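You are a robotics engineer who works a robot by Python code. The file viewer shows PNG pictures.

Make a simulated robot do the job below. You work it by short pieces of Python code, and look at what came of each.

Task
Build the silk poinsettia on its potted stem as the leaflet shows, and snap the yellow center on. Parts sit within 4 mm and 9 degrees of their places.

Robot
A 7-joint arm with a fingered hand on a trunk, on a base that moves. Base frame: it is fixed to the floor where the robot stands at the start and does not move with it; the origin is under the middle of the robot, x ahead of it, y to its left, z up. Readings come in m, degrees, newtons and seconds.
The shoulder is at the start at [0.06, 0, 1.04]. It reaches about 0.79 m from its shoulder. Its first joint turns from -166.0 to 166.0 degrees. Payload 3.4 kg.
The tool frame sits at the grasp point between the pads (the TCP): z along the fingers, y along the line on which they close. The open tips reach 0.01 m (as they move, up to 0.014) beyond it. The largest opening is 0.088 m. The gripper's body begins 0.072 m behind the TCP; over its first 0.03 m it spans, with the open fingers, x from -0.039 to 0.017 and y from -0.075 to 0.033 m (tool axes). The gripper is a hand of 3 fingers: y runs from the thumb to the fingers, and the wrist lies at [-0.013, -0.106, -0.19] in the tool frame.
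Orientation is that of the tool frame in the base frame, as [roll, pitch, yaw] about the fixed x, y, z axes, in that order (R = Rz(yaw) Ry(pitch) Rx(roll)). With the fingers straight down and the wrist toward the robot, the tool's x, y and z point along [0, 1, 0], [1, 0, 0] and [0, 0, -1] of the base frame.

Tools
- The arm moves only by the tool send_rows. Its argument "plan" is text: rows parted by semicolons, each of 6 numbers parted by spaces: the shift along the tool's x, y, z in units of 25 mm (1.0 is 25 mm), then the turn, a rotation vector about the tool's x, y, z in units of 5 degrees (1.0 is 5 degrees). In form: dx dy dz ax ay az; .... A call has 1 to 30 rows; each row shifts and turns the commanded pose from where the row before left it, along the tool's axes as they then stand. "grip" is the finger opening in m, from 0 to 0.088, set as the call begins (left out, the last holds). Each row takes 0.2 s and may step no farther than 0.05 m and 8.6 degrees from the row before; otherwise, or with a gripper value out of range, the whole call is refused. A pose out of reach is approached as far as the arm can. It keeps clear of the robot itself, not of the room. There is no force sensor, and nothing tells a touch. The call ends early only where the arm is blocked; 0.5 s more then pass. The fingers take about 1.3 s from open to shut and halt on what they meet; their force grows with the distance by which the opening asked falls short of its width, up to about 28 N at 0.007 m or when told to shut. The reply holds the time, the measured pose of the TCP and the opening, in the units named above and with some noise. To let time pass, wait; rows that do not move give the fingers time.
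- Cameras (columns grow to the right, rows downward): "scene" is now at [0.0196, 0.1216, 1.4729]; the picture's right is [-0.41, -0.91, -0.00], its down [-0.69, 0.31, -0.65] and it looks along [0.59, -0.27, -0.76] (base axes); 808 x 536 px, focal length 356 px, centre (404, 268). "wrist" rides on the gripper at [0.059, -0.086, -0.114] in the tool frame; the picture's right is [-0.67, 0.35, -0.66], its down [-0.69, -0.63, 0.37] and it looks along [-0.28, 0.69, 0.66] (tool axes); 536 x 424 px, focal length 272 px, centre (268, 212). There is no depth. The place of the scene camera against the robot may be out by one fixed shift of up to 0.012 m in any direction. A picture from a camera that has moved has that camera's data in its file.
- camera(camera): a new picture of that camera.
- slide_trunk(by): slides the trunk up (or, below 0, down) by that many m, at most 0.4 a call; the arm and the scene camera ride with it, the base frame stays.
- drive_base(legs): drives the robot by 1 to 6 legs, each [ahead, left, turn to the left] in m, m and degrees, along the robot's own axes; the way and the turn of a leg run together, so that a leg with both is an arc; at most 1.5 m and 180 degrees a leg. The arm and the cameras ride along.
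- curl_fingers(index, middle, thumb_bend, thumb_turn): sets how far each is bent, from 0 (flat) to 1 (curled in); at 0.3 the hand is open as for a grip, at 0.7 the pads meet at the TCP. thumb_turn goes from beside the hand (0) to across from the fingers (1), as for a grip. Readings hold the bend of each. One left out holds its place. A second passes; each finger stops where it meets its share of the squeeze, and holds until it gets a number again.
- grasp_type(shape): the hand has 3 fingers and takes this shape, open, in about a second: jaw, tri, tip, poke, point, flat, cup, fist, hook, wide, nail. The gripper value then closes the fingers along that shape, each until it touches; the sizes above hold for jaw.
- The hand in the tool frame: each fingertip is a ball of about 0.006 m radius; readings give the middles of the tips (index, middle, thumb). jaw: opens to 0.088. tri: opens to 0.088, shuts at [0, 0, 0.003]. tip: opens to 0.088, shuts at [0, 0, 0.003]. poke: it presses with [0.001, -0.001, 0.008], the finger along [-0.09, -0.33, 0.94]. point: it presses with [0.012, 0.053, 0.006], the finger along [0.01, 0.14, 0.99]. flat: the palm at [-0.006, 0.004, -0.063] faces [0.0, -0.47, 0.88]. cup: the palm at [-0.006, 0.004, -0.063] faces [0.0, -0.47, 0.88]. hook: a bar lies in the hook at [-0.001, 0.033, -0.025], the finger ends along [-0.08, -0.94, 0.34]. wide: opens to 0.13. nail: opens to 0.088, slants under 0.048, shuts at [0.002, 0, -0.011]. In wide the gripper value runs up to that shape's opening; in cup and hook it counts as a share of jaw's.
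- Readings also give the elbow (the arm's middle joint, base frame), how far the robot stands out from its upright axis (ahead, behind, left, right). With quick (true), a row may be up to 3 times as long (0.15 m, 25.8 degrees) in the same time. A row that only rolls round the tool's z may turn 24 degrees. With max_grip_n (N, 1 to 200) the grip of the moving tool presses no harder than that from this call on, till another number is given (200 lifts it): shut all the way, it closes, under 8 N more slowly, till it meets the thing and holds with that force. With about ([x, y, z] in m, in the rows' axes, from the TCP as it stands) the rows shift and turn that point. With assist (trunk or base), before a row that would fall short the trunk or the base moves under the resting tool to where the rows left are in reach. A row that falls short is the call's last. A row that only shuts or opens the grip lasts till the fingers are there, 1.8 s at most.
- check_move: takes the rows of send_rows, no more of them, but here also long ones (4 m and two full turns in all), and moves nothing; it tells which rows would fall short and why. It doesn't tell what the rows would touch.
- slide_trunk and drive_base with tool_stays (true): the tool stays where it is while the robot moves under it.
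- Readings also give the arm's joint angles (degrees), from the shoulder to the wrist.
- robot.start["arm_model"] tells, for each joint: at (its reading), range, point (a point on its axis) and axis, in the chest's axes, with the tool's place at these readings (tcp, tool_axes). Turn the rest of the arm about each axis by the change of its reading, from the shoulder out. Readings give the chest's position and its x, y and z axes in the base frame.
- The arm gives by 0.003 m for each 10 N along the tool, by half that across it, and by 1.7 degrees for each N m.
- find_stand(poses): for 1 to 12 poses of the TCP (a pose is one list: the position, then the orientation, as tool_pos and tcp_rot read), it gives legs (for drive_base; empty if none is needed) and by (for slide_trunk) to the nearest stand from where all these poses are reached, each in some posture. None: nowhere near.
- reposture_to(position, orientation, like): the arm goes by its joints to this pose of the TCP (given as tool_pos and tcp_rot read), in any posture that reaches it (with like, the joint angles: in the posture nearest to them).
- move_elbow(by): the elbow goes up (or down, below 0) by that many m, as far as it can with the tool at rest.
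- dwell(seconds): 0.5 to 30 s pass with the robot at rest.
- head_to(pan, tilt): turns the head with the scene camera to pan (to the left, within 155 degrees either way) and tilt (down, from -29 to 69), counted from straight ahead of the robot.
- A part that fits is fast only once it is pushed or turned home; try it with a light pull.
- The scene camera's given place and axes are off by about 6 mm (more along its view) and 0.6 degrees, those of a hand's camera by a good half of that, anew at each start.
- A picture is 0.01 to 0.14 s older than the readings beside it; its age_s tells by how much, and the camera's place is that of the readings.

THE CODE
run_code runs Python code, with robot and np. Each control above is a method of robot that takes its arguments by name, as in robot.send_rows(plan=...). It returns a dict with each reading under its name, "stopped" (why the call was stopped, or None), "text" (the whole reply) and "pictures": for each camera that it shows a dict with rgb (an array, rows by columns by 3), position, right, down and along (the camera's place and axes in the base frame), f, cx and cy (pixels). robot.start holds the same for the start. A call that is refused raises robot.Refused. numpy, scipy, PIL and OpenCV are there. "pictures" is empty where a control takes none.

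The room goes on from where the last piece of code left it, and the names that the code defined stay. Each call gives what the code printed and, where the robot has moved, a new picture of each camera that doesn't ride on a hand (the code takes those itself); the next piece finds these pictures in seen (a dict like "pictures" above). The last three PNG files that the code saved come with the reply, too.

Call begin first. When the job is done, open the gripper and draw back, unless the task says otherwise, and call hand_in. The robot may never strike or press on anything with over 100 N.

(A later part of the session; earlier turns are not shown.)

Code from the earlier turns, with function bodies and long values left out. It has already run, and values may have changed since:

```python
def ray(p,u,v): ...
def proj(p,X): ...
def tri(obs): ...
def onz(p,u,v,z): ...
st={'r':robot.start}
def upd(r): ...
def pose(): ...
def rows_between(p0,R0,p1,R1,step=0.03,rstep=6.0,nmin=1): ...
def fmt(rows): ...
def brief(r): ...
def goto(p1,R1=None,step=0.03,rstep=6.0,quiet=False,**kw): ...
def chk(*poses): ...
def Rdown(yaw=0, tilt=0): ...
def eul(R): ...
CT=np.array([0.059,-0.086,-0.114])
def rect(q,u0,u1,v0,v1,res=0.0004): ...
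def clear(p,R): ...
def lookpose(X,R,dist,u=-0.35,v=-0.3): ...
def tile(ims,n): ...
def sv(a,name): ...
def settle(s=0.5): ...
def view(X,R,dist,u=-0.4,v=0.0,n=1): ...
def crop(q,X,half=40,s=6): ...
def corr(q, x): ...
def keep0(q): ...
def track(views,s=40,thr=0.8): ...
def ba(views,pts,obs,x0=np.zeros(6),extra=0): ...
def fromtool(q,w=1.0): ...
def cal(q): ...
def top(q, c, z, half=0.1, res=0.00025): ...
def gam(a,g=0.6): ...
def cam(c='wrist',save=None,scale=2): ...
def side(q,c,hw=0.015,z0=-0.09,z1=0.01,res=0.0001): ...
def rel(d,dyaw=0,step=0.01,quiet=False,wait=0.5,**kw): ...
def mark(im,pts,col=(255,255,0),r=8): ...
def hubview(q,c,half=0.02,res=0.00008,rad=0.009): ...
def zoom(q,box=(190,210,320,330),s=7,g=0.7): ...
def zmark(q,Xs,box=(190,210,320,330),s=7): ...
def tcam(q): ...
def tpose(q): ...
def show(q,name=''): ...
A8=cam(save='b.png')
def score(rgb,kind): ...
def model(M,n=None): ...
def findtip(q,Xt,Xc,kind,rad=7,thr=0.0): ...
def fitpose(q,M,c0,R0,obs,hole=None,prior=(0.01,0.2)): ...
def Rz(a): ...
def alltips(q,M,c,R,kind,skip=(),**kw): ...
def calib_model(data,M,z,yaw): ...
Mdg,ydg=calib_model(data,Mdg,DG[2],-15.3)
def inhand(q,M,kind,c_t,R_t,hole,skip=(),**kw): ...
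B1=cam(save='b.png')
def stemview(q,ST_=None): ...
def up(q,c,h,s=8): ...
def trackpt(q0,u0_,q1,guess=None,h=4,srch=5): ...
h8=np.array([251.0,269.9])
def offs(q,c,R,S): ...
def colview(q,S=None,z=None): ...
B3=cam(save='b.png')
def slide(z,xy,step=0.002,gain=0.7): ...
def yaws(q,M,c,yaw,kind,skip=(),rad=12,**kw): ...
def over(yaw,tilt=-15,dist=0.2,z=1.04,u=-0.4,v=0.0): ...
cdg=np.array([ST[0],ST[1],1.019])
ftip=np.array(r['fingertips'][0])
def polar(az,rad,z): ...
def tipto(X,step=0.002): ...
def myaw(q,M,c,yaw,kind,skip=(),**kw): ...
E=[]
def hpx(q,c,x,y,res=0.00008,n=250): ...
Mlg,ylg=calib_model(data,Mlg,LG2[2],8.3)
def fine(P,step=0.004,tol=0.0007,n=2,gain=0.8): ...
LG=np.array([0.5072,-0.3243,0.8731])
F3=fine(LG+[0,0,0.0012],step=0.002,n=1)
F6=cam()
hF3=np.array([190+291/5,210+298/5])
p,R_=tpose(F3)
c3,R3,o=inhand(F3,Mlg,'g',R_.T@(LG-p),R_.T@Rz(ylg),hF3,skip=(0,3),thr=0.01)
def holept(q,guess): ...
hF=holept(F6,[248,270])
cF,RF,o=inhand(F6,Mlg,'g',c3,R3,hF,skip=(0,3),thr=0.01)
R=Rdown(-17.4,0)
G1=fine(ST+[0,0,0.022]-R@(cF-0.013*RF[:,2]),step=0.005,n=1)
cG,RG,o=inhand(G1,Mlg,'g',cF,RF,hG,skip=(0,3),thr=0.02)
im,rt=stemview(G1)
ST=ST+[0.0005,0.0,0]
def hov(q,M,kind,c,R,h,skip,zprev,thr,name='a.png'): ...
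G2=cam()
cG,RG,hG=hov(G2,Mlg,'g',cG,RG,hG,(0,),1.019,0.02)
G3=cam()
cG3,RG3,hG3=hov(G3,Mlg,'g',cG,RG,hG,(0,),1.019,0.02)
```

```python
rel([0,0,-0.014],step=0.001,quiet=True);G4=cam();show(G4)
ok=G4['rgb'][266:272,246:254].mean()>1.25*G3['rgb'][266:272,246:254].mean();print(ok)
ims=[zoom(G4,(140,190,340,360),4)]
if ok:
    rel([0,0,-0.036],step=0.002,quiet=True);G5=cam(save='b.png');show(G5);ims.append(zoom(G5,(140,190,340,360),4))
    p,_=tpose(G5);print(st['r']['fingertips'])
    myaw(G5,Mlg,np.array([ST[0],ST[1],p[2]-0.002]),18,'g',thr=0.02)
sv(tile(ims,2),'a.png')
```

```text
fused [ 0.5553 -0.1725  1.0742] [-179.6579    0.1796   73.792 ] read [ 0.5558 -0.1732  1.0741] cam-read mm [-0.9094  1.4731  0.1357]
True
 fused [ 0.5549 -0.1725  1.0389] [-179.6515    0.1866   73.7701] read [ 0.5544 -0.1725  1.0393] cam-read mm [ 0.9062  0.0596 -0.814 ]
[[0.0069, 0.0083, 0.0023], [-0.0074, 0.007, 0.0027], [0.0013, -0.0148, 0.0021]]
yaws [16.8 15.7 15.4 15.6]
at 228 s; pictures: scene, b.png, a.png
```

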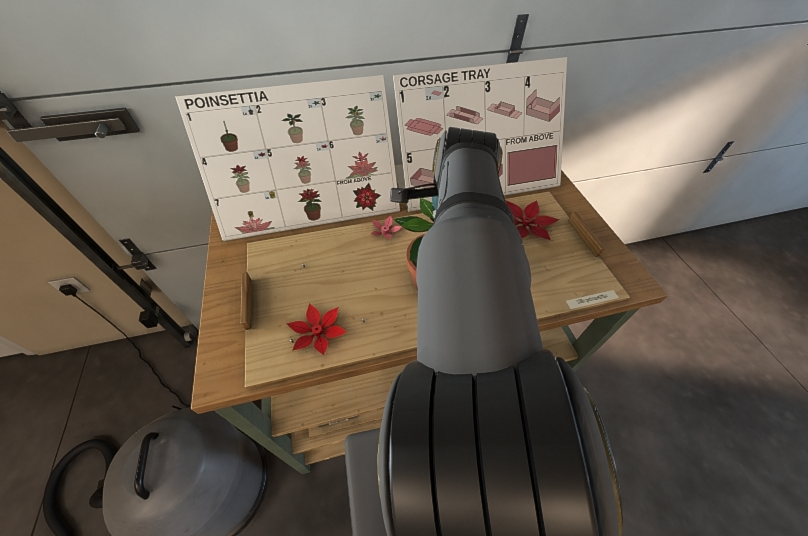

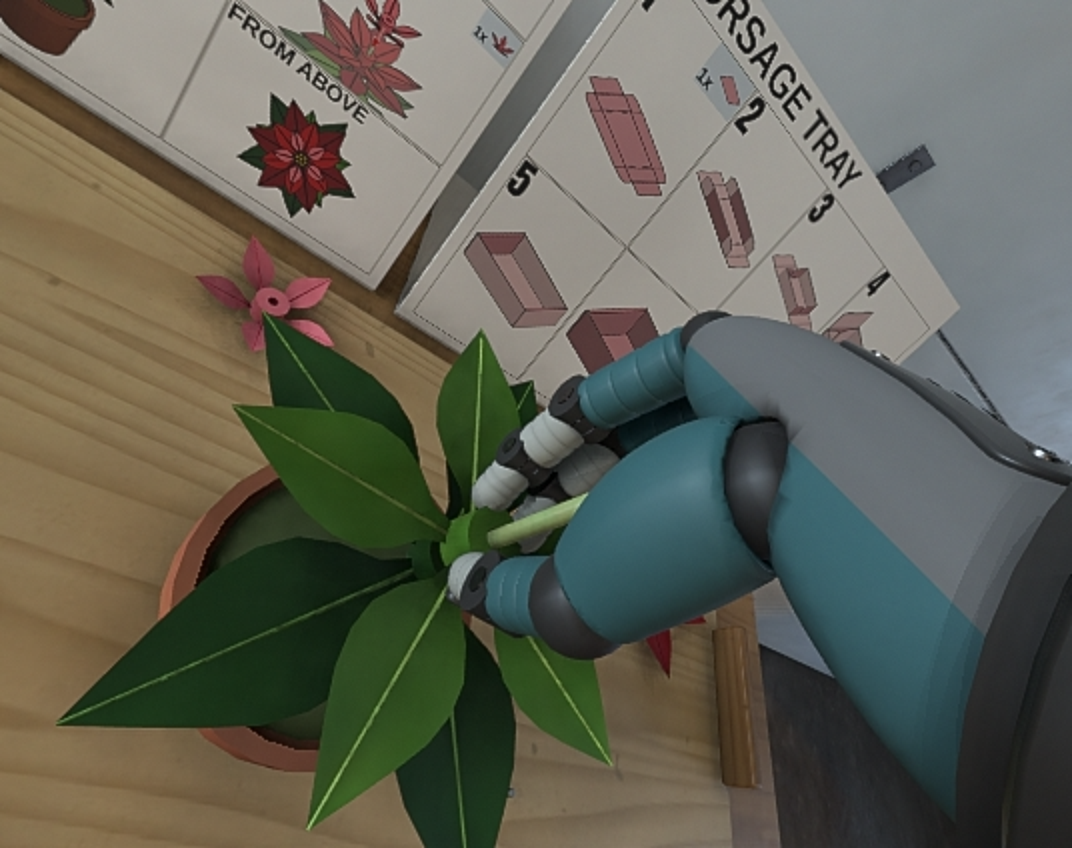

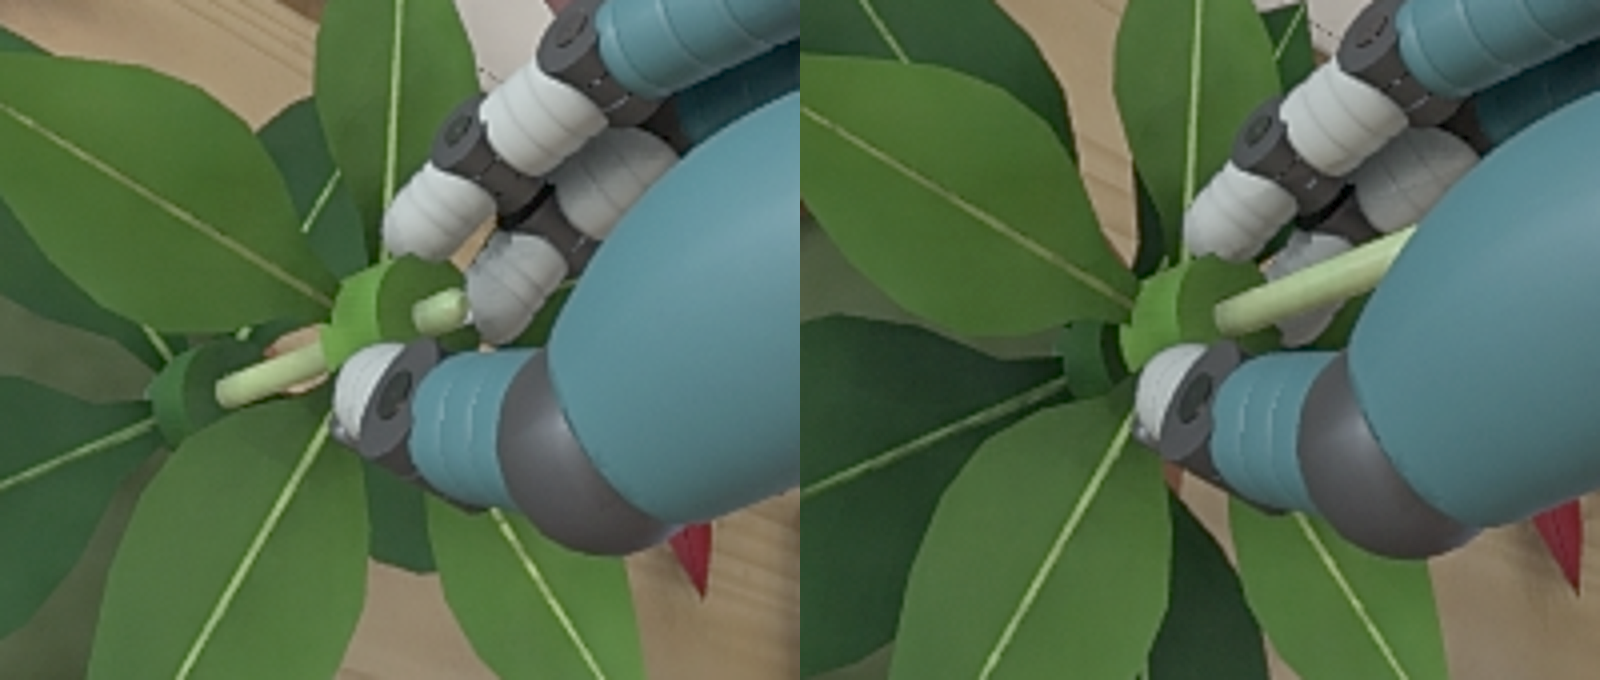

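```python
rel([0,0,-0.003],dyaw=3.8,step=0.001,quiet=True);G6=cam();show(G6)
cl=np.array([ST[0],ST[1],1.0335])
myaw(G6,Mlg,cl,19,'g',thr=0.02)
r=upd(robot.send_rows(plan='0 0 0 0 0 0',grip=0.0,max_grip_n=1));r=settle(1.0);print(r['grip_width'],r['fingertips']);G7=cam();myaw(G7,Mlg,cl,19,'g',thr=0.02)
r=upd(robot.send_rows(plan='0 0 0 0 0 0',grip=0.018));r=settle(1.0);print(r['grip_width'],r['fingertips']);G8=cam();myaw(G8,Mlg,cl,19,'g',thr=0.02)
r=upd(robot.send_rows(plan='0 0 0 0 0 0',grip=0.028));r=settle(1.0);print(r['grip_width'],r['fingertips']);G9=cam();myaw(G9,Mlg,cl,19,'g',thr=0.02)
sv(tile([zoom(q,(100,150,340,400),3) for q in (G6,G7,G8,G9)],2),'a.png')
```

```text
fused [ 0.5543 -0.1726  1.0359] [-179.9727   -0.1088   77.5071] read [ 0.554  -0.1726  1.036 ] cam-read mm [ 0.5892 -0.0752 -0.216 ]
yaws [22.4 21.6 22.  21.5]
0.0115 [[0.0071, 0.0101, 0.0045], [-0.0064, 0.0077, 0.0042], [-0.0002, -0.0163, 0.0021]]
yaws [22.2 21.3 21.  20.4]
0.0189 [[0.0068, 0.0149, 0.0031], [-0.0068, 0.0154, 0.0037], [-0.0002, -0.0163, 0.0021]]
yaws []
0.0274 [[0.0072, 0.0209, 0.0034], [-0.0075, 0.0202, 0.0039], [-0.0004, -0.0205, 0.0021]]
yaws []
at 236 s; pictures: scene, a.png
```

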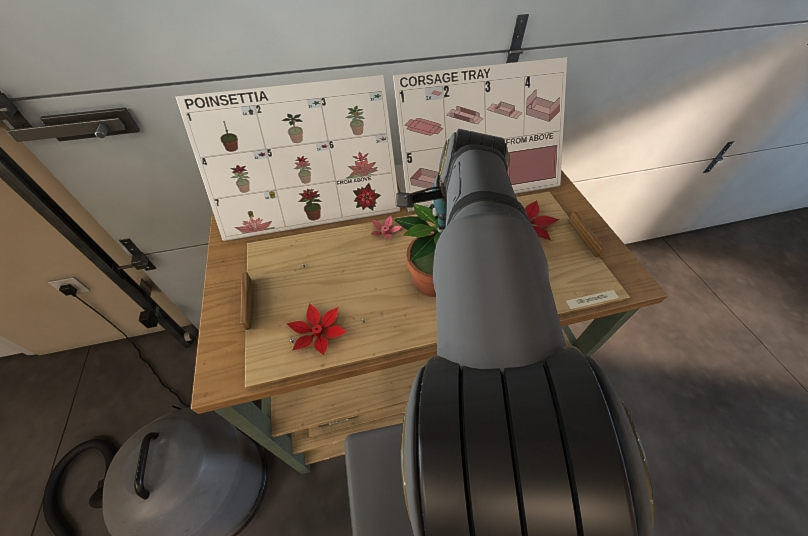

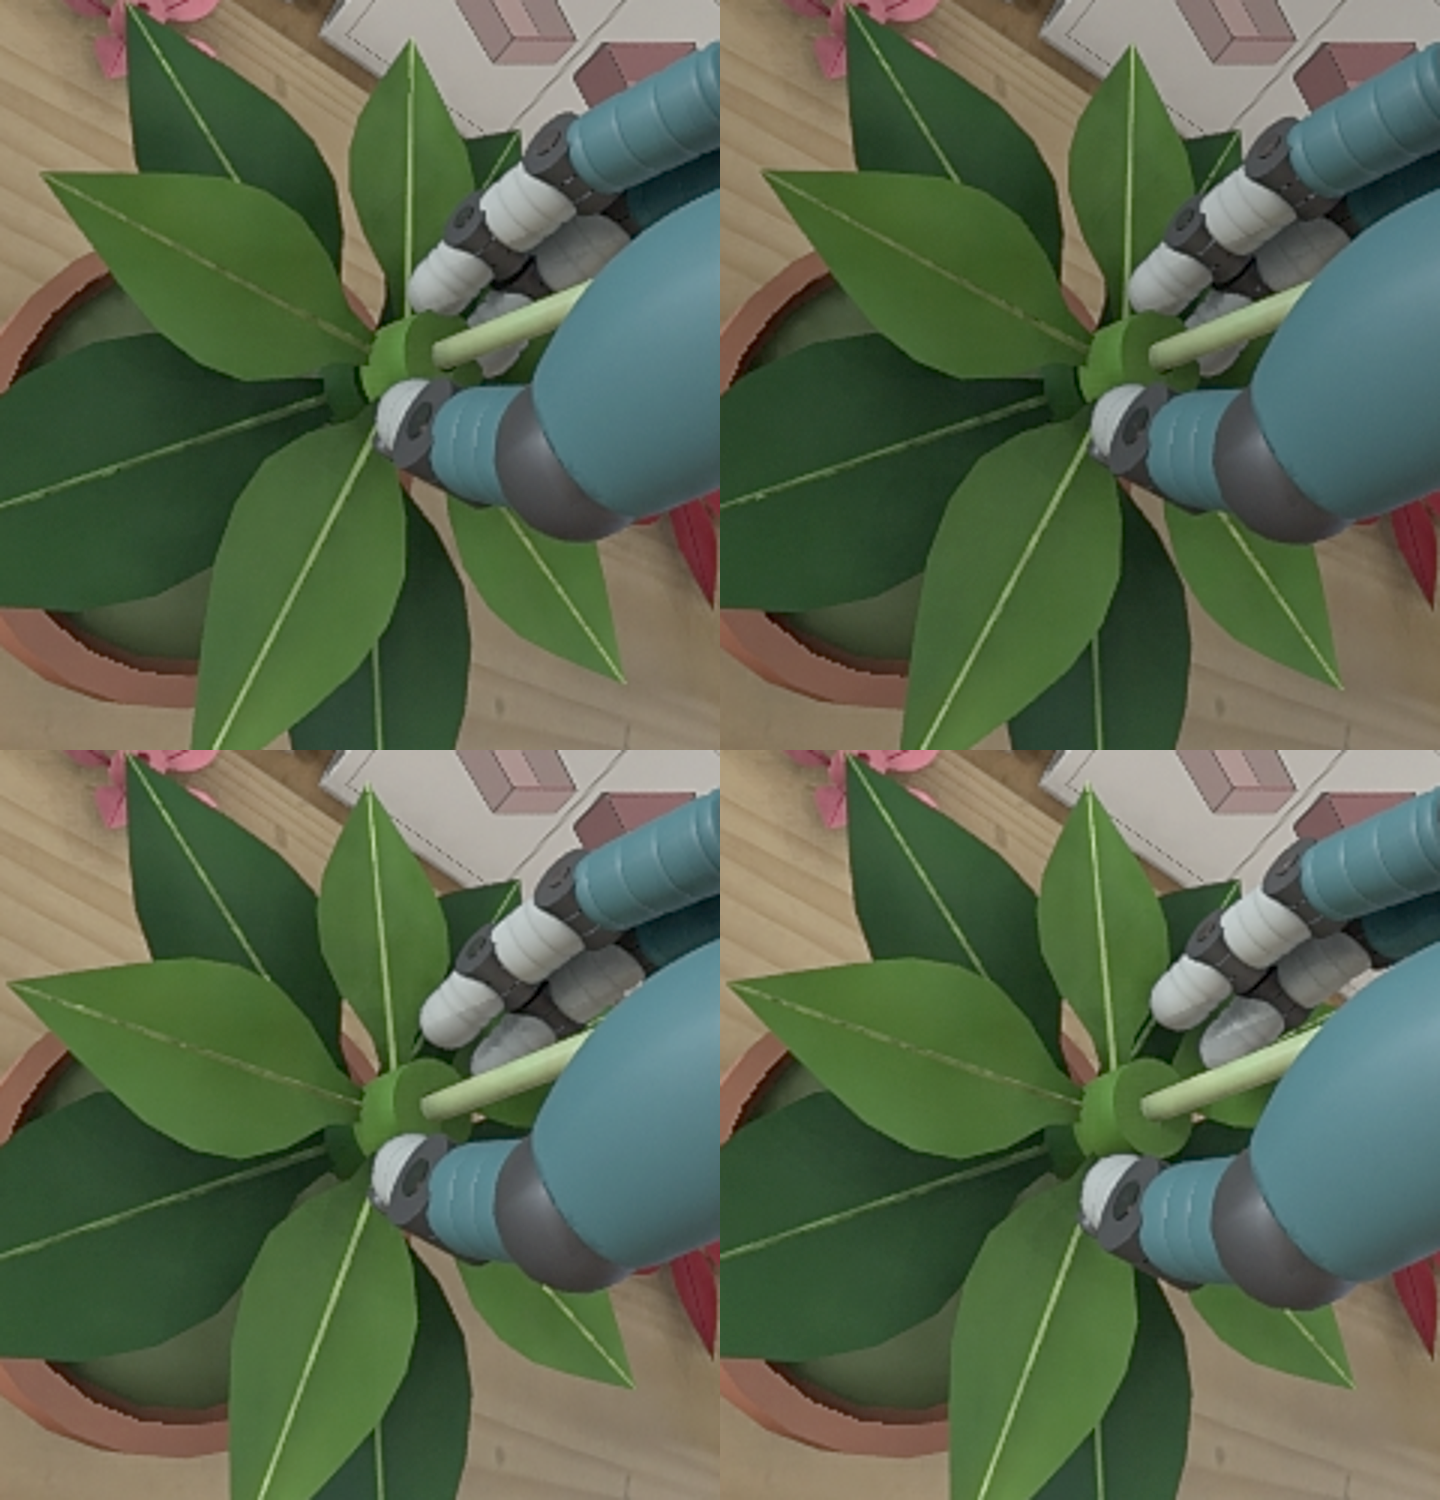

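```python
rel([0,0,0.02],step=0.004,quiet=True,wait=0)
rel([0,0,0.06],step=0.01,quiet=True)
C3=over(5,-20,0.21)
clg=np.array([ST[0],ST[1],1.0315])
y0=myaw(C3,Mdg,cdg,-13.5,'g',thr=0.01);y1=myaw(C3,Mlg,clg,30,'g',thr=0.02)
def layerview(q,M,c,yaw,half=0.1,res=0.00025):
    im=gam(top(q,c,c[2]+M['dz'],half,res),0.7);n=im.shape[0]/2
    P=model(M)@Rz(yaw).T
    return mark(im,[(n-p[1]/res,n-p[0]/res) for p in P]+[(n,n)],col=(0,255,255),r=7)
sv(tile([layerview(C3,Mdg,cdg,y0),layerview(C3,Mlg,clg,y1 or 30)],2),'a.png')
```

```text
yaws [-12.4 -12.3 -13.7]
yaws [30.7 29.8 28.7 29.2 30.4]
at 242 s; pictures: scene, a.png
```

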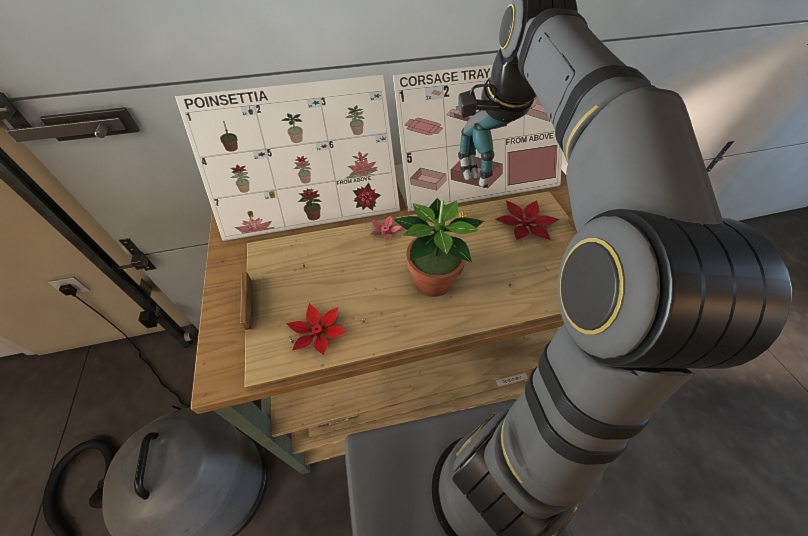

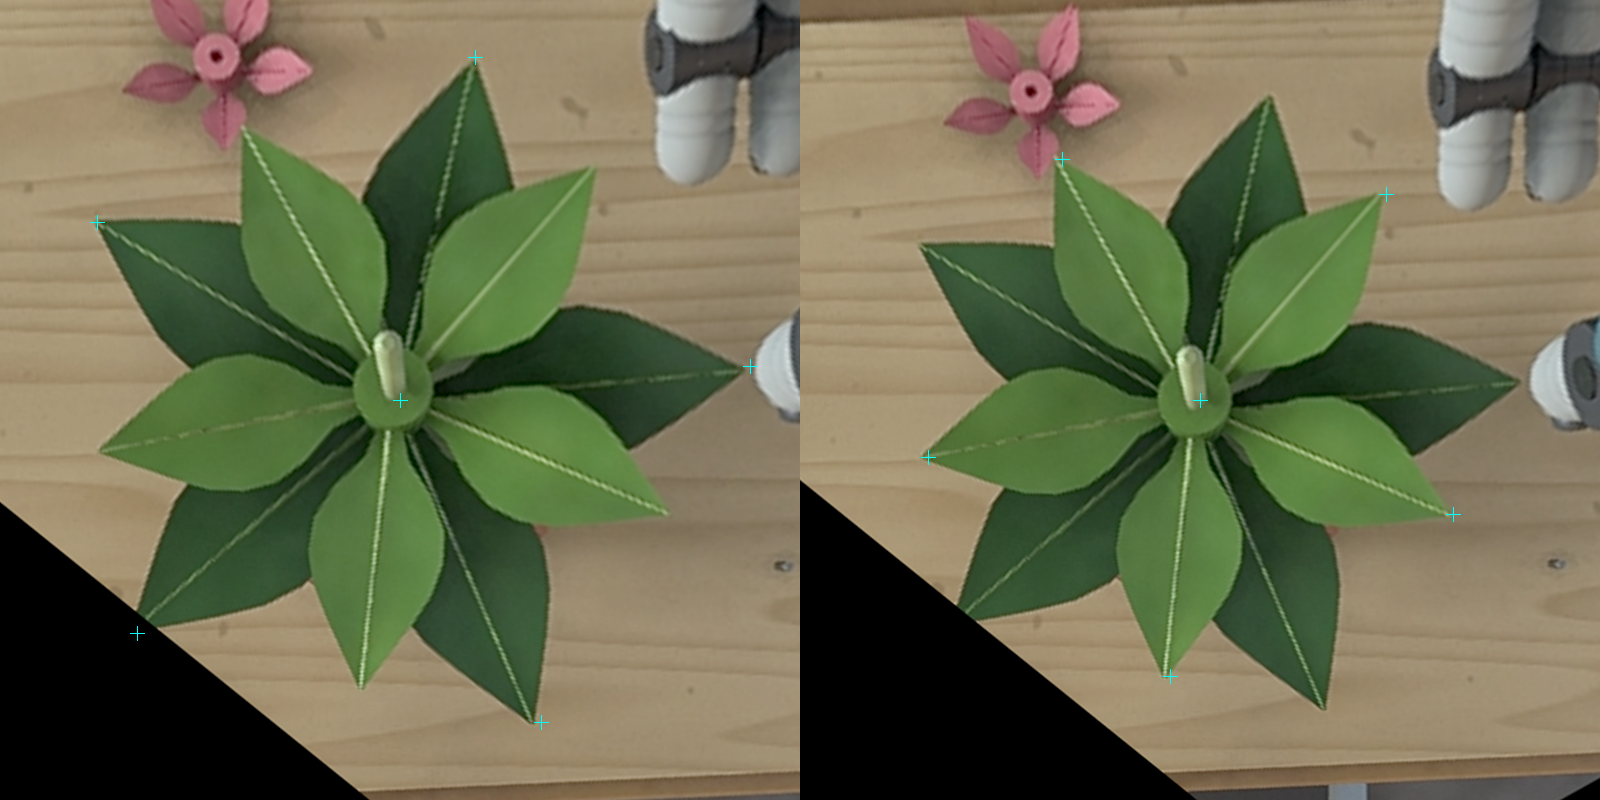

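```python
ST=np.array([0.5542,-0.1714,1.0805]);cdg[:2]=ST[:2];clg[:2]=ST[:2]
def nudge_start(az,rad,z,yaw=-10):
    global ftip,npos
    r=upd(robot.grasp_type(shape='poke'));ftip=np.array(r['fingertips'][0])
    R=Rdown(yaw,0)
    goto(polar(az,rad,1.125)-R@ftip,R,quiet=True)
    goto(polar(az,rad,z+0.025)-R@ftip,R,step=0.02,quiet=True);settle()
    q=tipto(polar(az,rad,z),0.004);npos=(az,rad,z);return q
def nudge_to(az,rad=None,z=None,step=0.001):
    global npos
    new=(az,rad or npos[1],z or npos[2])
    n=max(1,int(np.ceil(abs(az-npos[0])/8)))
    for i in range(1,n+1):
        a=[npos[k]+(new[k]-npos[k])*(i-1)/n for k in range(3)];b=[npos[k]+(new[k]-npos[k])*i/n for k in range(3)]
        rel(polar(*b)-polar(*a),step=step,quiet=True,wait=0.5 if i==n else 0)
    npos=new;return cam()
q=nudge_start(-80,0.056,1.0235);y=myaw(q,Mlg,clg,29.8,'g',thr=0.02)
for az in (-92,-97):
    q=nudge_to(az);y=myaw(q,Mlg,clg,y-1,'g',thr=0.02)
sv(layerview(q,Mlg,clg,y),'a.png')
```

```text
yaws [30.6 28.7 29.3]
yaws [30.8 28.7 29.3 30.1]
yaws [30.4 29.2 29.5 29.7]
at 254 s; pictures: scene, a.png
```

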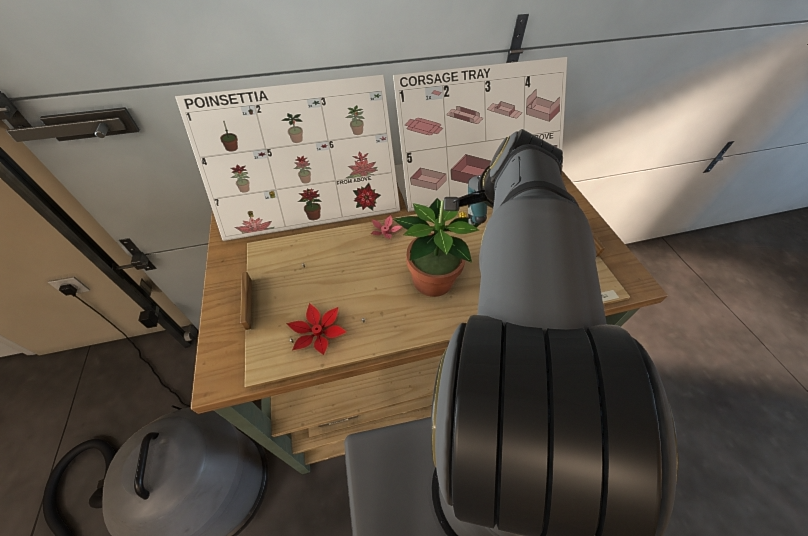

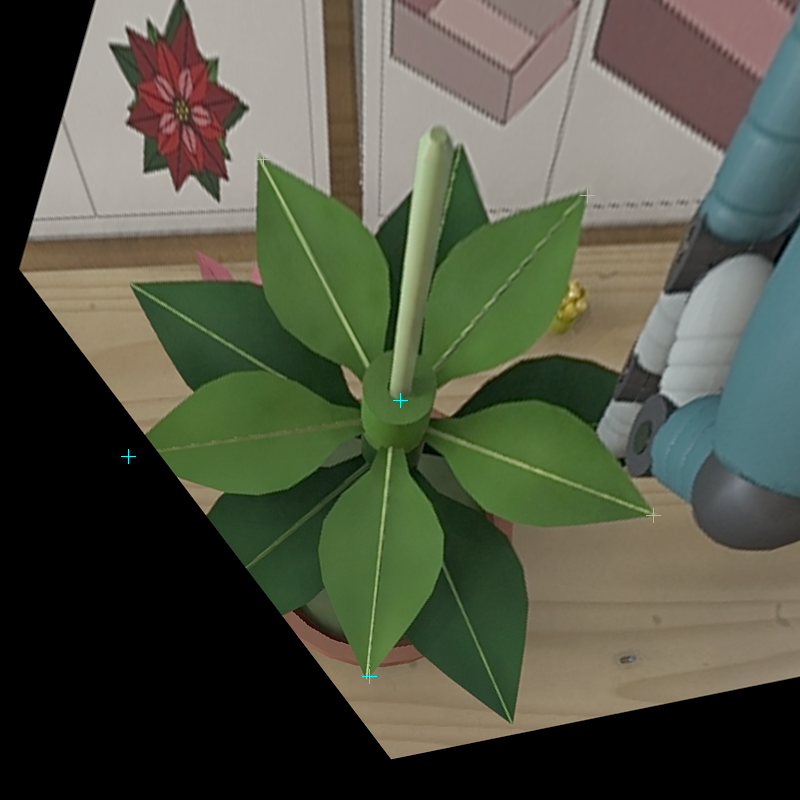

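```python
az=-97
for i in range(5):
    e=y-19.7
    if e<1.0:break
    az-=min(5,e*0.9)
    q=nudge_to(az);y2=myaw(q,Mlg,clg,y-min(5,e)/2,'g',thr=0.02);print(az,y2)
    if y2 is None:break
    y=y2
q=nudge_to(az+6,step=0.003);rel([0,-0.01,0.035],step=0.008,quiet=True);q=cam()
y1=myaw(q,Mlg,clg,y,'g',thr=0.02);y0=myaw(q,Mdg,cdg,-13,'g',thr=0.01)
sv(tile([layerview(q,Mdg,cdg,y0),layerview(q,Mlg,clg,y1)],2),'a.png')
DR,e=tri([(E[1],329,395),(B1,287,419),(B3,300,420.5)]);print(DR,e)
```

```text
yaws [27.2 24.9 26.3]
-102 26.301131048447605
yaws [21.5 20.8 21.4 20.9]
-107 21.15079195475663
yaws [19.9 19.3 18.8 18.9 18.8]
-108.30571275928096 18.895567197528607
yaws [20.  18.5 19. ]
yaws [-12.8 -12.3 -13.5]
[ 0.675  -0.4342  0.8678] [array([0.9, 0.6]), array([-0.1,  0. ]), array([-0.5, -0. ])]
at 262 s; pictures: scene, a.png
```

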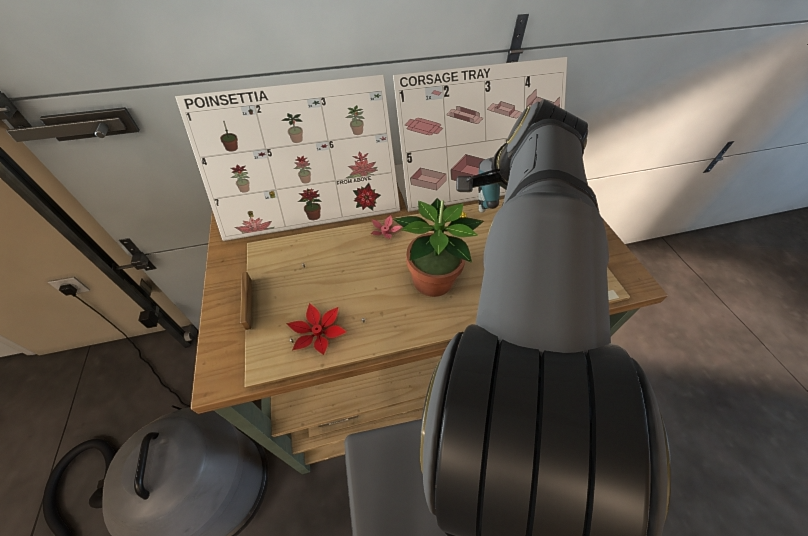

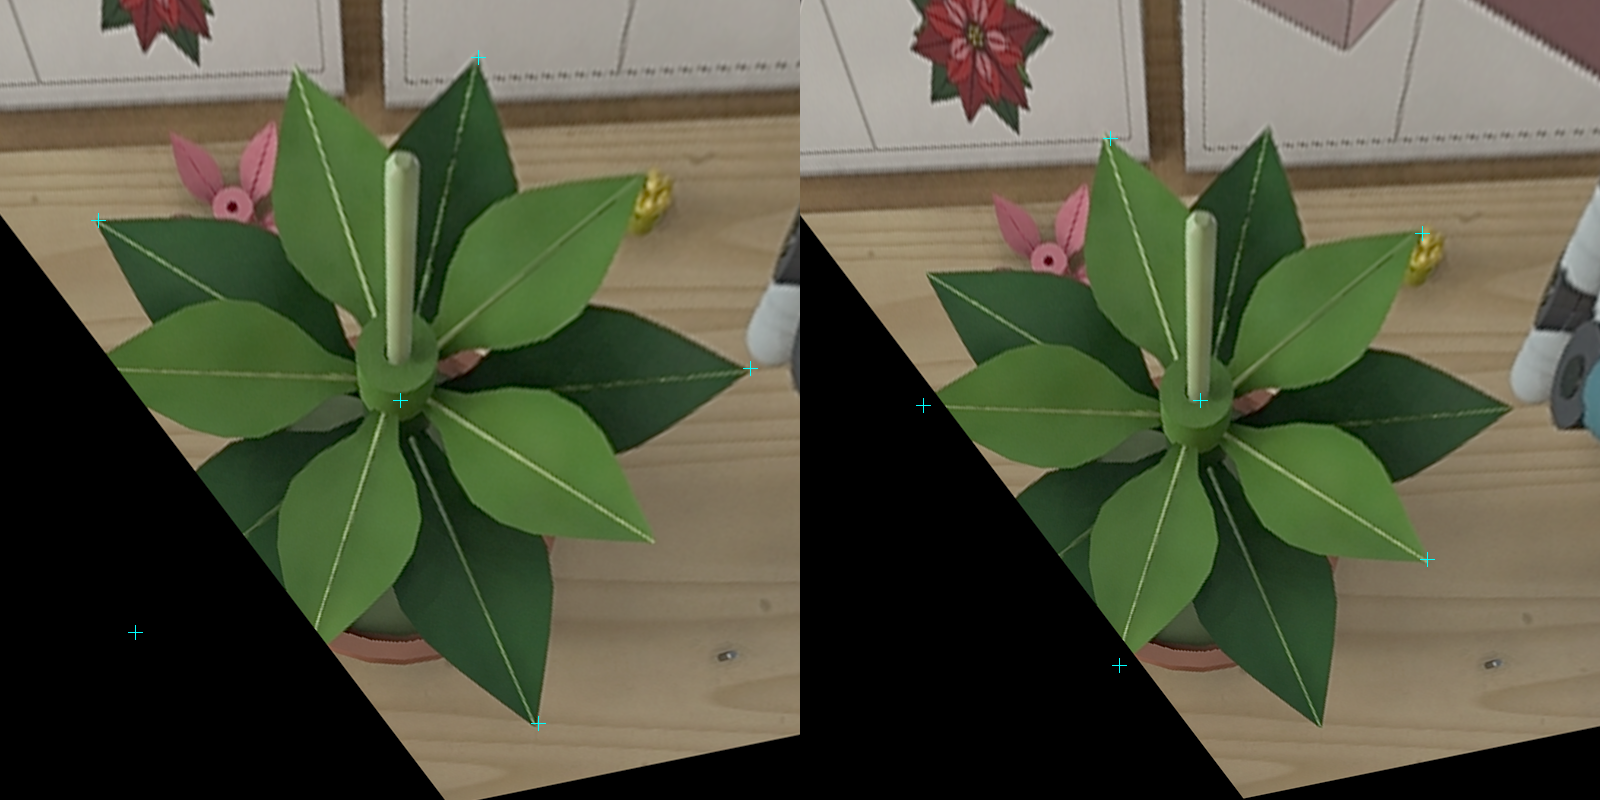

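```python
DR=np.array([0.673,-0.432,0.8733])
goto([0.58,-0.36,1.10],Rdown(0,0),quiet=True)
upd(robot.grasp_type(shape='tri'));upd(robot.send_rows(plan='0 0 0 0 0 0',grip=0.030,max_grip_n=5))
E=[]
for R,d in [(Rdown(-30,0),0.21),(Rdown(0,-15),0.21),(Rdown(30,10),0.2)]:
    P=lookpose(DR,R,d,-0.35,0.05);print(P,'cam',P+R@CT,np.hypot(*(P+R@CT-ST)[:2]))
    r=goto(P,R);settle();E.append(cam())
sv(tile([q['rgb'] for q in E],3),'a.png');sv(tile([hubview(q,DR) for q in E],3),'b.png')
```

```text
[ 0.6338 -0.4592  0.9397] cam [ 0.5889 -0.3651  1.0537] 0.1967758210212513
t 268.7 pos [0.636, -0.4578, 0.9384] rot [179.7, 0.1, 60.2] grip 0.0314 J [46.7, 32.5, 14.1, 86.0, -7.2, 25.2, -2.1] stopped None
[ 0.6706 -0.4751  0.9427] cam [ 0.617  -0.4161  1.0751] 0.25266004791698615
t 271.2 pos [0.6701, -0.4745, 0.9433] rot [-164.7, -0.1, 90.0] grip 0.0314 J [40.9, 69.9, 23.2, 17.3, -9.2, 76.2, -35.2] stopped None
[ 0.6732 -0.4825  0.9276] cam [ 0.5532 -0.4837  1.0249] 0.3122889890052887
t 273.9 pos [0.6727, -0.4818, 0.9284] rot [169.8, -0.1, 120.1] grip 0.0314 J [53.6, 76.7, 42.3, 18.9, 4.9, 75.8, -77.6] stopped None
at 274 s; pictures: scene, a.png, b.png
```

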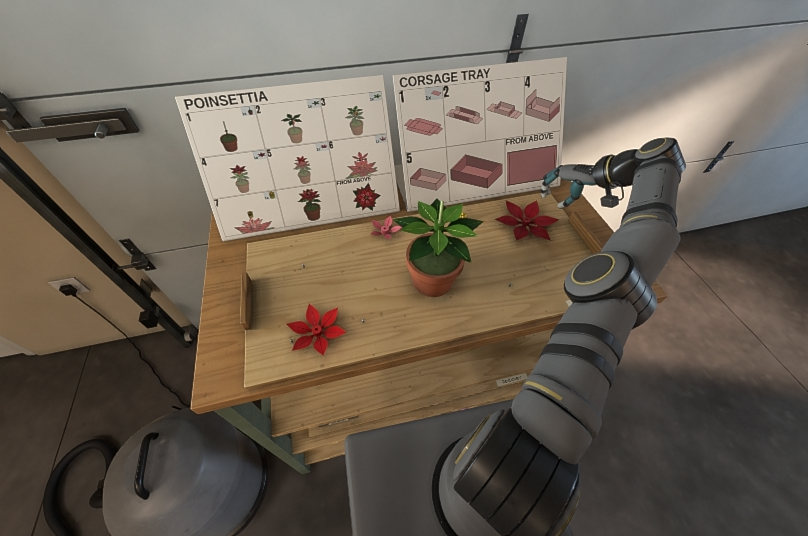

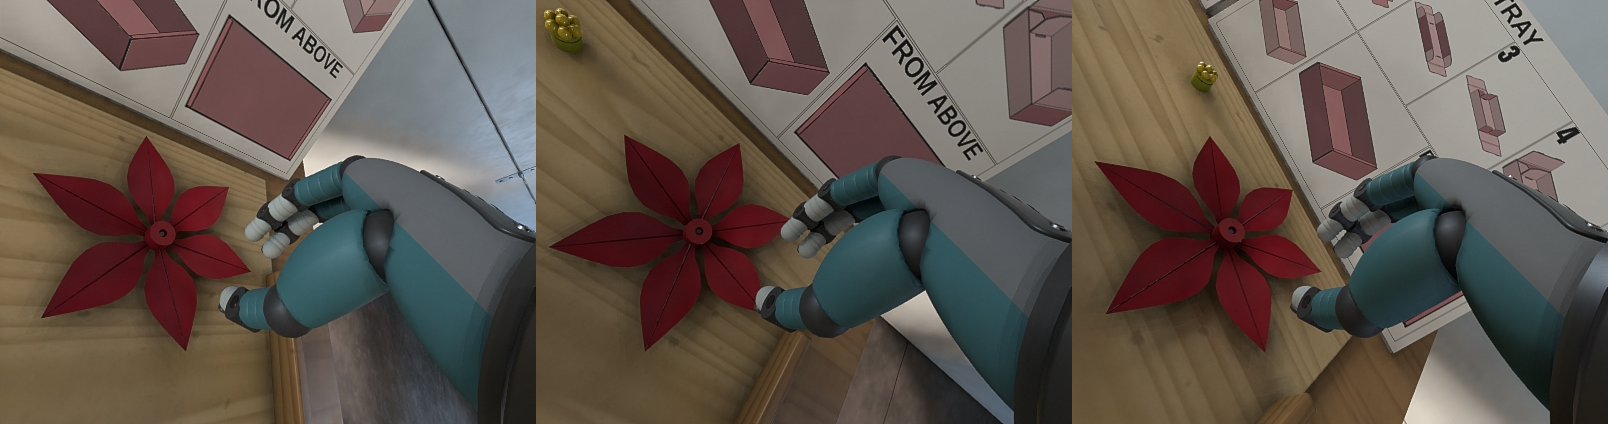

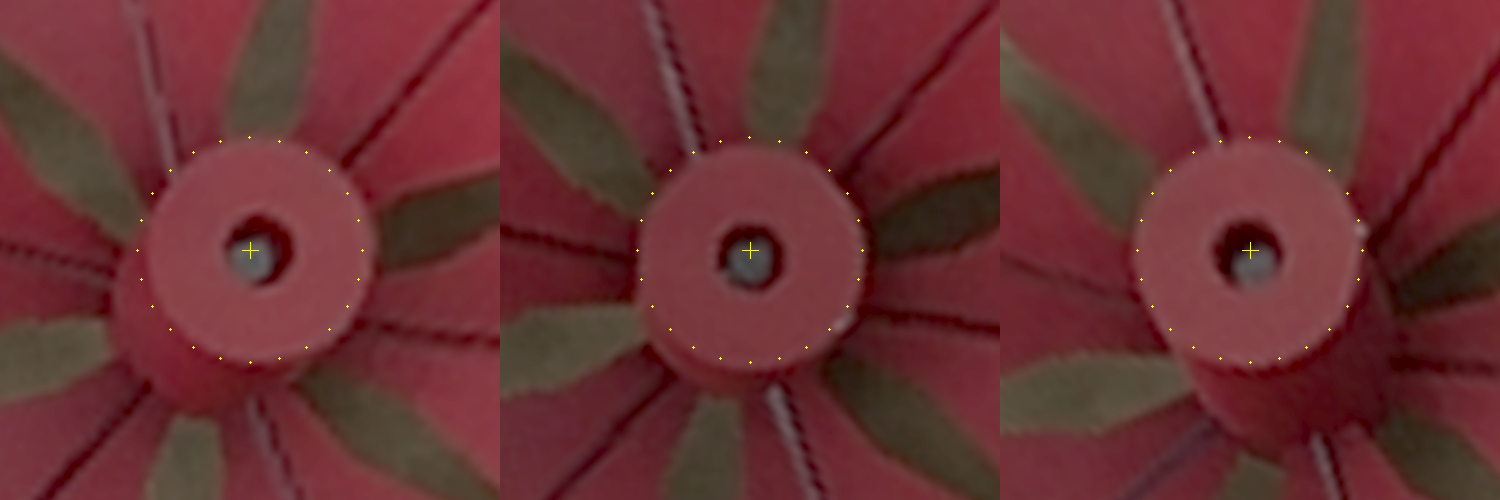

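```python
hs=[hpx(E[0],DR,259,250),hpx(E[1],DR,251,258),hpx(E[2],DR,248,254)]
X,e=tri([(q,*h) for q,h in zip(E,hs)]);print(X,e)
DR=np.array([0.6727,-0.4322,0.8732])
print(tri([(E[0],147,136),(E[1],89,135),(E[2],139,137)]),tri([(E[0],147,136),(E[1],89,135),(E[2],139,137)])[0]-DR)
print(tri([(E[0],34,173),(E[1],13,246),(E[2],23,162)])[0]-DR)
for u in [(147,136),(34,173),(42,317),(186,350)]:
    X=onz(E[0],*u,0.878)-DR;print(np.hypot(*X[:2]),np.degrees(np.arctan2(X[1],X[0])))
Mdr=dict(n=6,r=0.073,dz=0.004)
data=[(q,h,alltips(q,Mdr,DR,Rz(19),'r',rad=12)) for q,h in zip(E,hs)]
print([list(d[2]) for d in data])
Mdr,ydr=calib_model(data,Mdr,DR[2],19)
sv(tile([mark(q['rgb'],list(o.values()),r=4) for q,h,o in data[:3]],3),'a.png')
Eyel=list(E)
```

```text
[ 0.6722 -0.4322  0.8743] [array([-0.4,  0.4]), array([0.3, 0. ]), array([ 0.3, -0.1])]
(array([ 0.667 , -0.3869,  0.9353]), [array([-30.4,  38.7]), array([20.3, 20.9]), array([ 35.8, -25.2])]) [-0.0057  0.0453  0.0621]
[-0.0463  0.0504  0.042 ]
0.07559317022061217 18.84807180333244
0.07646620540633244 79.26429304558464
0.07729464624919051 138.66848598986144
0.07672162955100745 -161.92035496978482
[[0, 1, 2, 3, 4, 5], [0, 1, 2, 3, 4, 5], [0, 1, 4, 5]]
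model [ 0.0773  0.001  18.6253] rms 1.8766185984419823
at 274 s; pictures: a.png
```

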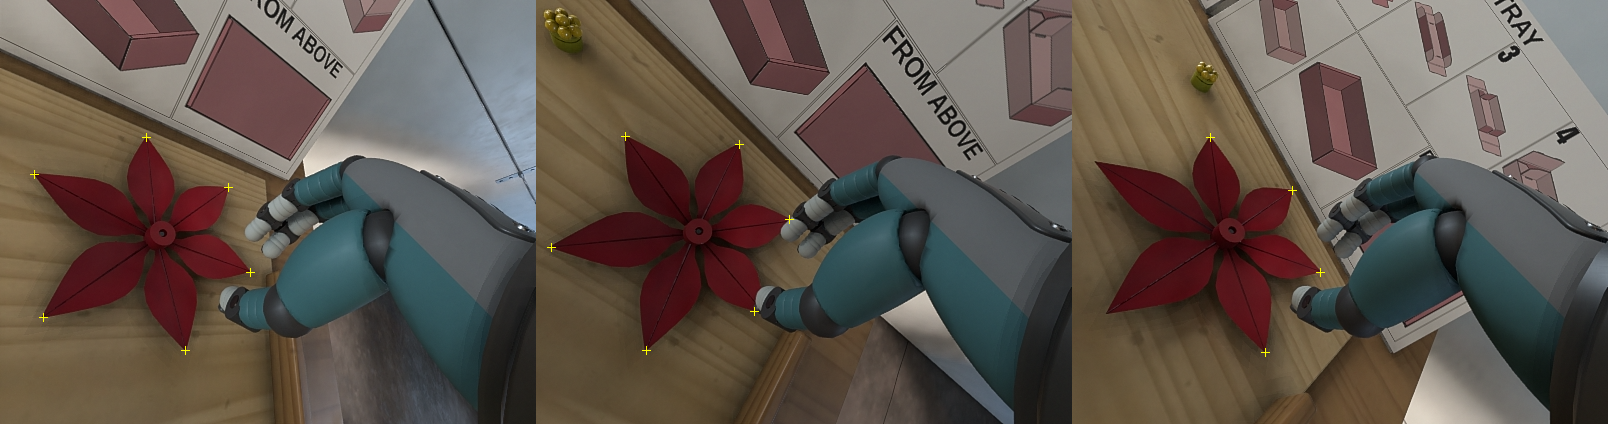

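```python
def nothand(o): return {k:u for k,u in o.items() if not(u[0]>212 and u[1]>275+0*u[0] and u[0]<320 and u[1]<340 and u[0]>215) and not (u[0]>252 and 190<u[1]<262)}
data=[(q,h,nothand(alltips(q,Mdr,DR,Rz(18.6),'r',rad=10))) for q,h in zip(E,hs)]
Mdr,ydr=calib_model(data,Mdr,DR[2],18.6)
R=Rdown(ydr,0)
goto([DR[0],DR[1],0.90],R,grip=0.026);settle()
F2=fine(DR+[0,0,0.012],n=1)
sv(tile([hubview(F2,DR),zmark(F2,[DR],s=5)],2),'a.png')
```

```text
model [ 0.0775  0.0009 18.5625] rms 0.3383935911900838
t 275.6 pos [0.6742, -0.4333, 0.8986] rot [179.8, 0.1, 108.2] grip 0.0249 J [58.0, 56.7, 36.2, 60.9, 2.6, 47.6, -61.5] stopped None
 fused [ 0.6726 -0.4327  0.8863] [179.774    0.1217 108.3104] read [ 0.6722 -0.4324  0.8866] cam-read mm [ 0.8975 -0.6745 -0.6917]
at 278 s; pictures: scene, a.png
```

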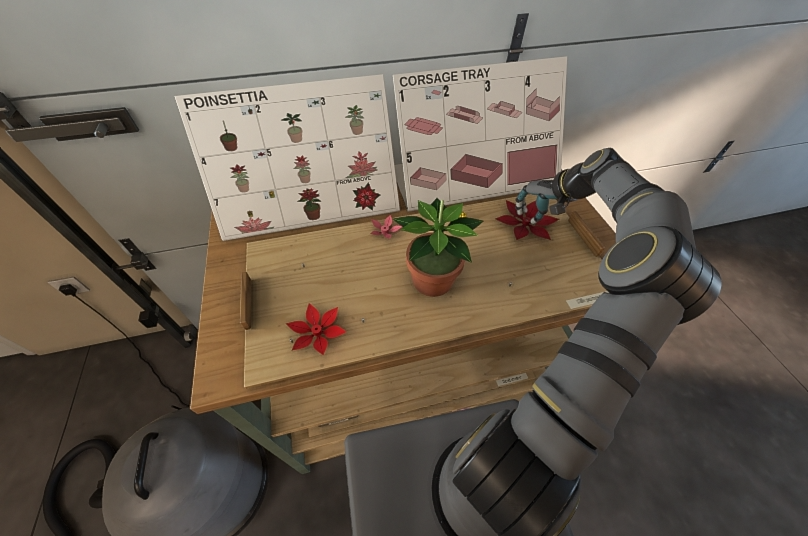

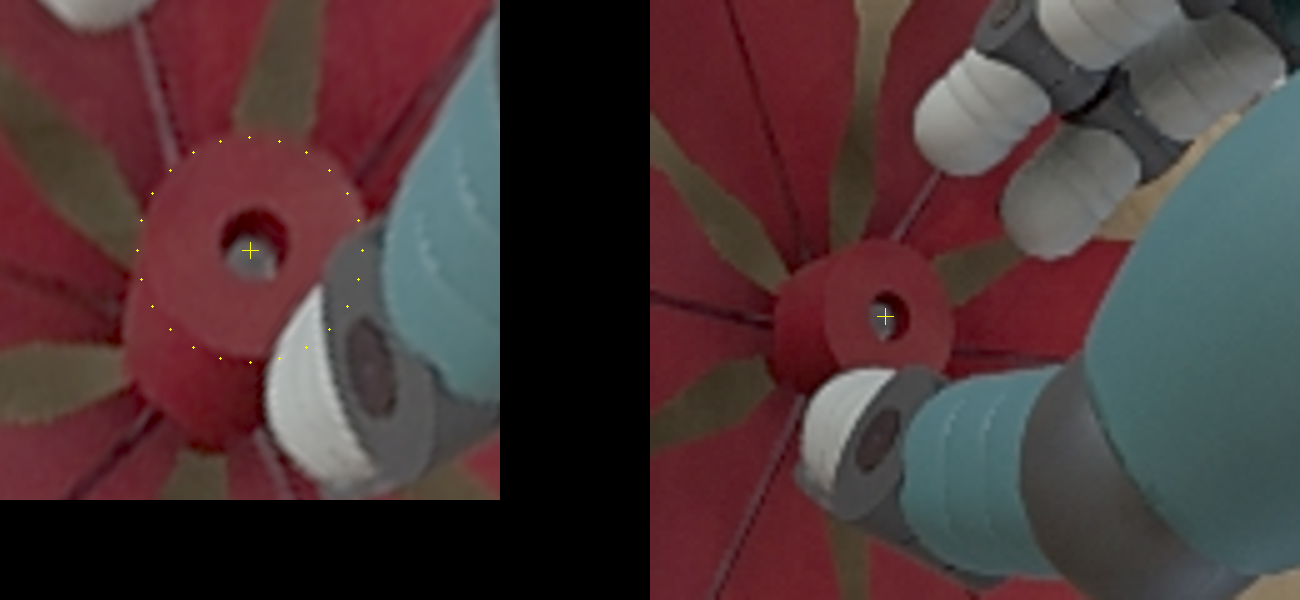

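```python
def descend(steps,q0,h0,c):
    # returns pictures; estimates the true sinking from the hub's shift in the picture
    out=[];h=h0
    for s in steps:
        rel([0,0,-s],step=0.001,quiet=True);q=cam()
        t=tcam(q);X=onz(t,*h,c[2]);g=proj(t,X-[0,0,s])
        h2,sc=trackpt(q0,h,q,g,h=6,srch=4)
        dz=s*((h2-h)@(g-h))/((g-h)@(g-h));c=onz(t,*h2,c[2]-dz)
        print('asked %.1f got %.1f  hub in tool'%(s*1000,dz*1000),np.round(c*1000,1),'score %.2f'%sc,'read z',q['tp'][2],st['r']['fingertips'])
        q0,h=q,h2;out.append(q)
        if dz<0.4*s:break
    return out,h,c
rel([0.0008,0,-0.006],step=0.002,quiet=True);F3=cam();show(F3)
p,R_=tpose(F3)
h,sc=trackpt(F2,hpx(F2,DR,254,243),F3,proj(F3,DR),h=6);c=onz(tcam(F3),*h,0.0070);print(c,sc)
qs,h,c=descend([0.002,0.0015,0.0015],F3,h,c)
sv(tile([zoom(q,s=5) for q in qs],3),'a.png')
```

```text
fused [ 0.6731 -0.434   0.8803] [179.7624   0.0846 108.3215] read [ 0.6732 -0.4338  0.8796] cam-read mm [-0.2932 -0.4827  1.3651]
[ 0.0011 -0.0002  0.007 ] 0.91932845
asked 2.0 got 2.6  hub in tool [ 0.6 -0.5  4.4] score 0.98 read z 0.8771 [[0.0074, 0.0186, 0.0033], [-0.0085, 0.0191, 0.0041], [0.0004, -0.0202, 0.0028]]
asked 1.5 got 1.2  hub in tool [ 0.8 -0.4  3.2] score 0.98 read z 0.8765 [[0.0074, 0.0186, 0.0033], [-0.0085, 0.0191, 0.0041], [0.0004, -0.0202, 0.0028]]
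asked 1.5 got 0.4  hub in tool [ 0.9 -0.3  2.8] score 0.97 read z 0.8762 [[0.0074, 0.0186, 0.0033], [-0.0085, 0.0191, 0.0041], [0.0004, -0.0202, 0.0028]]
at 283 s; pictures: scene, a.png
```

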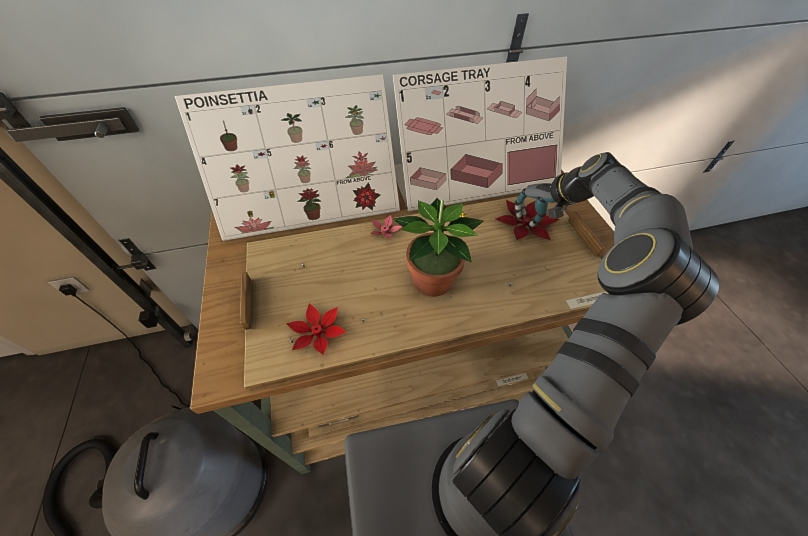

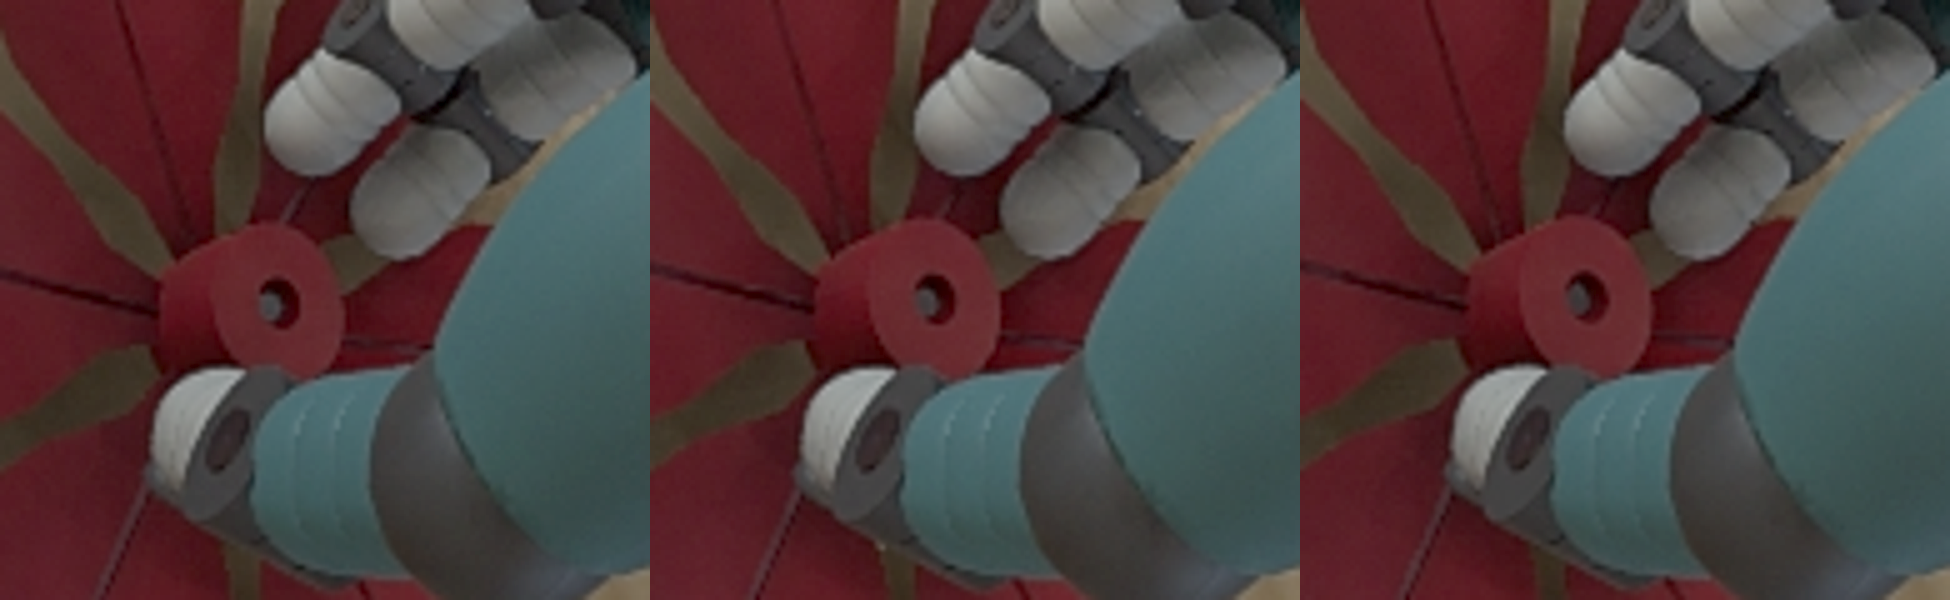

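```python
F3=qs[-1];hF3=h
r=upd(robot.send_rows(plan='0 0 0 0 0 0',grip=0.0,max_grip_n=5));r=settle(1.0);brief(r);print(r['fingertips'],r['bend'])
F4=cam();show(F4)
r=rel([0,0,0.006],step=0.0015);F5=cam();print(r['fingertips'])
sv(tile([zoom(F3,s=5),zoom(F4,s=5),zoom(F5,s=5)],3),'a.png')
```

```text
t 284.9 pos [0.6726, -0.4331, 0.8759] rot [179.7, 0.1, 108.3] grip 0.0093 J [58.9, 59.1, 37.7, 61.9, 0.6, 45.2, -61.9] stopped None
[[0.0063, 0.0085, 0.0042], [-0.0077, 0.0085, 0.0038], [-0.0005, -0.0148, 0.0024]] [0.66, 0.68, 0.63, 1.0]
 fused [ 0.6729 -0.4326  0.8761] [179.7403   0.0957 108.3208] read [ 0.6726 -0.4331  0.8759] cam-read mm [0.5156 0.9388 0.4057]
t 286.5 pos [0.671, -0.4332, 0.8806] rot [179.8, 0.1, 108.3] grip 0.0093 J [59.0, 58.4, 37.7, 62.0, 0.7, 45.7, -61.6] stopped None
[[0.0063, 0.0085, 0.0042], [-0.0077, 0.0085, 0.0038], [-0.0005, -0.0148, 0.0024]]
at 287 s; pictures: scene, a.png
```

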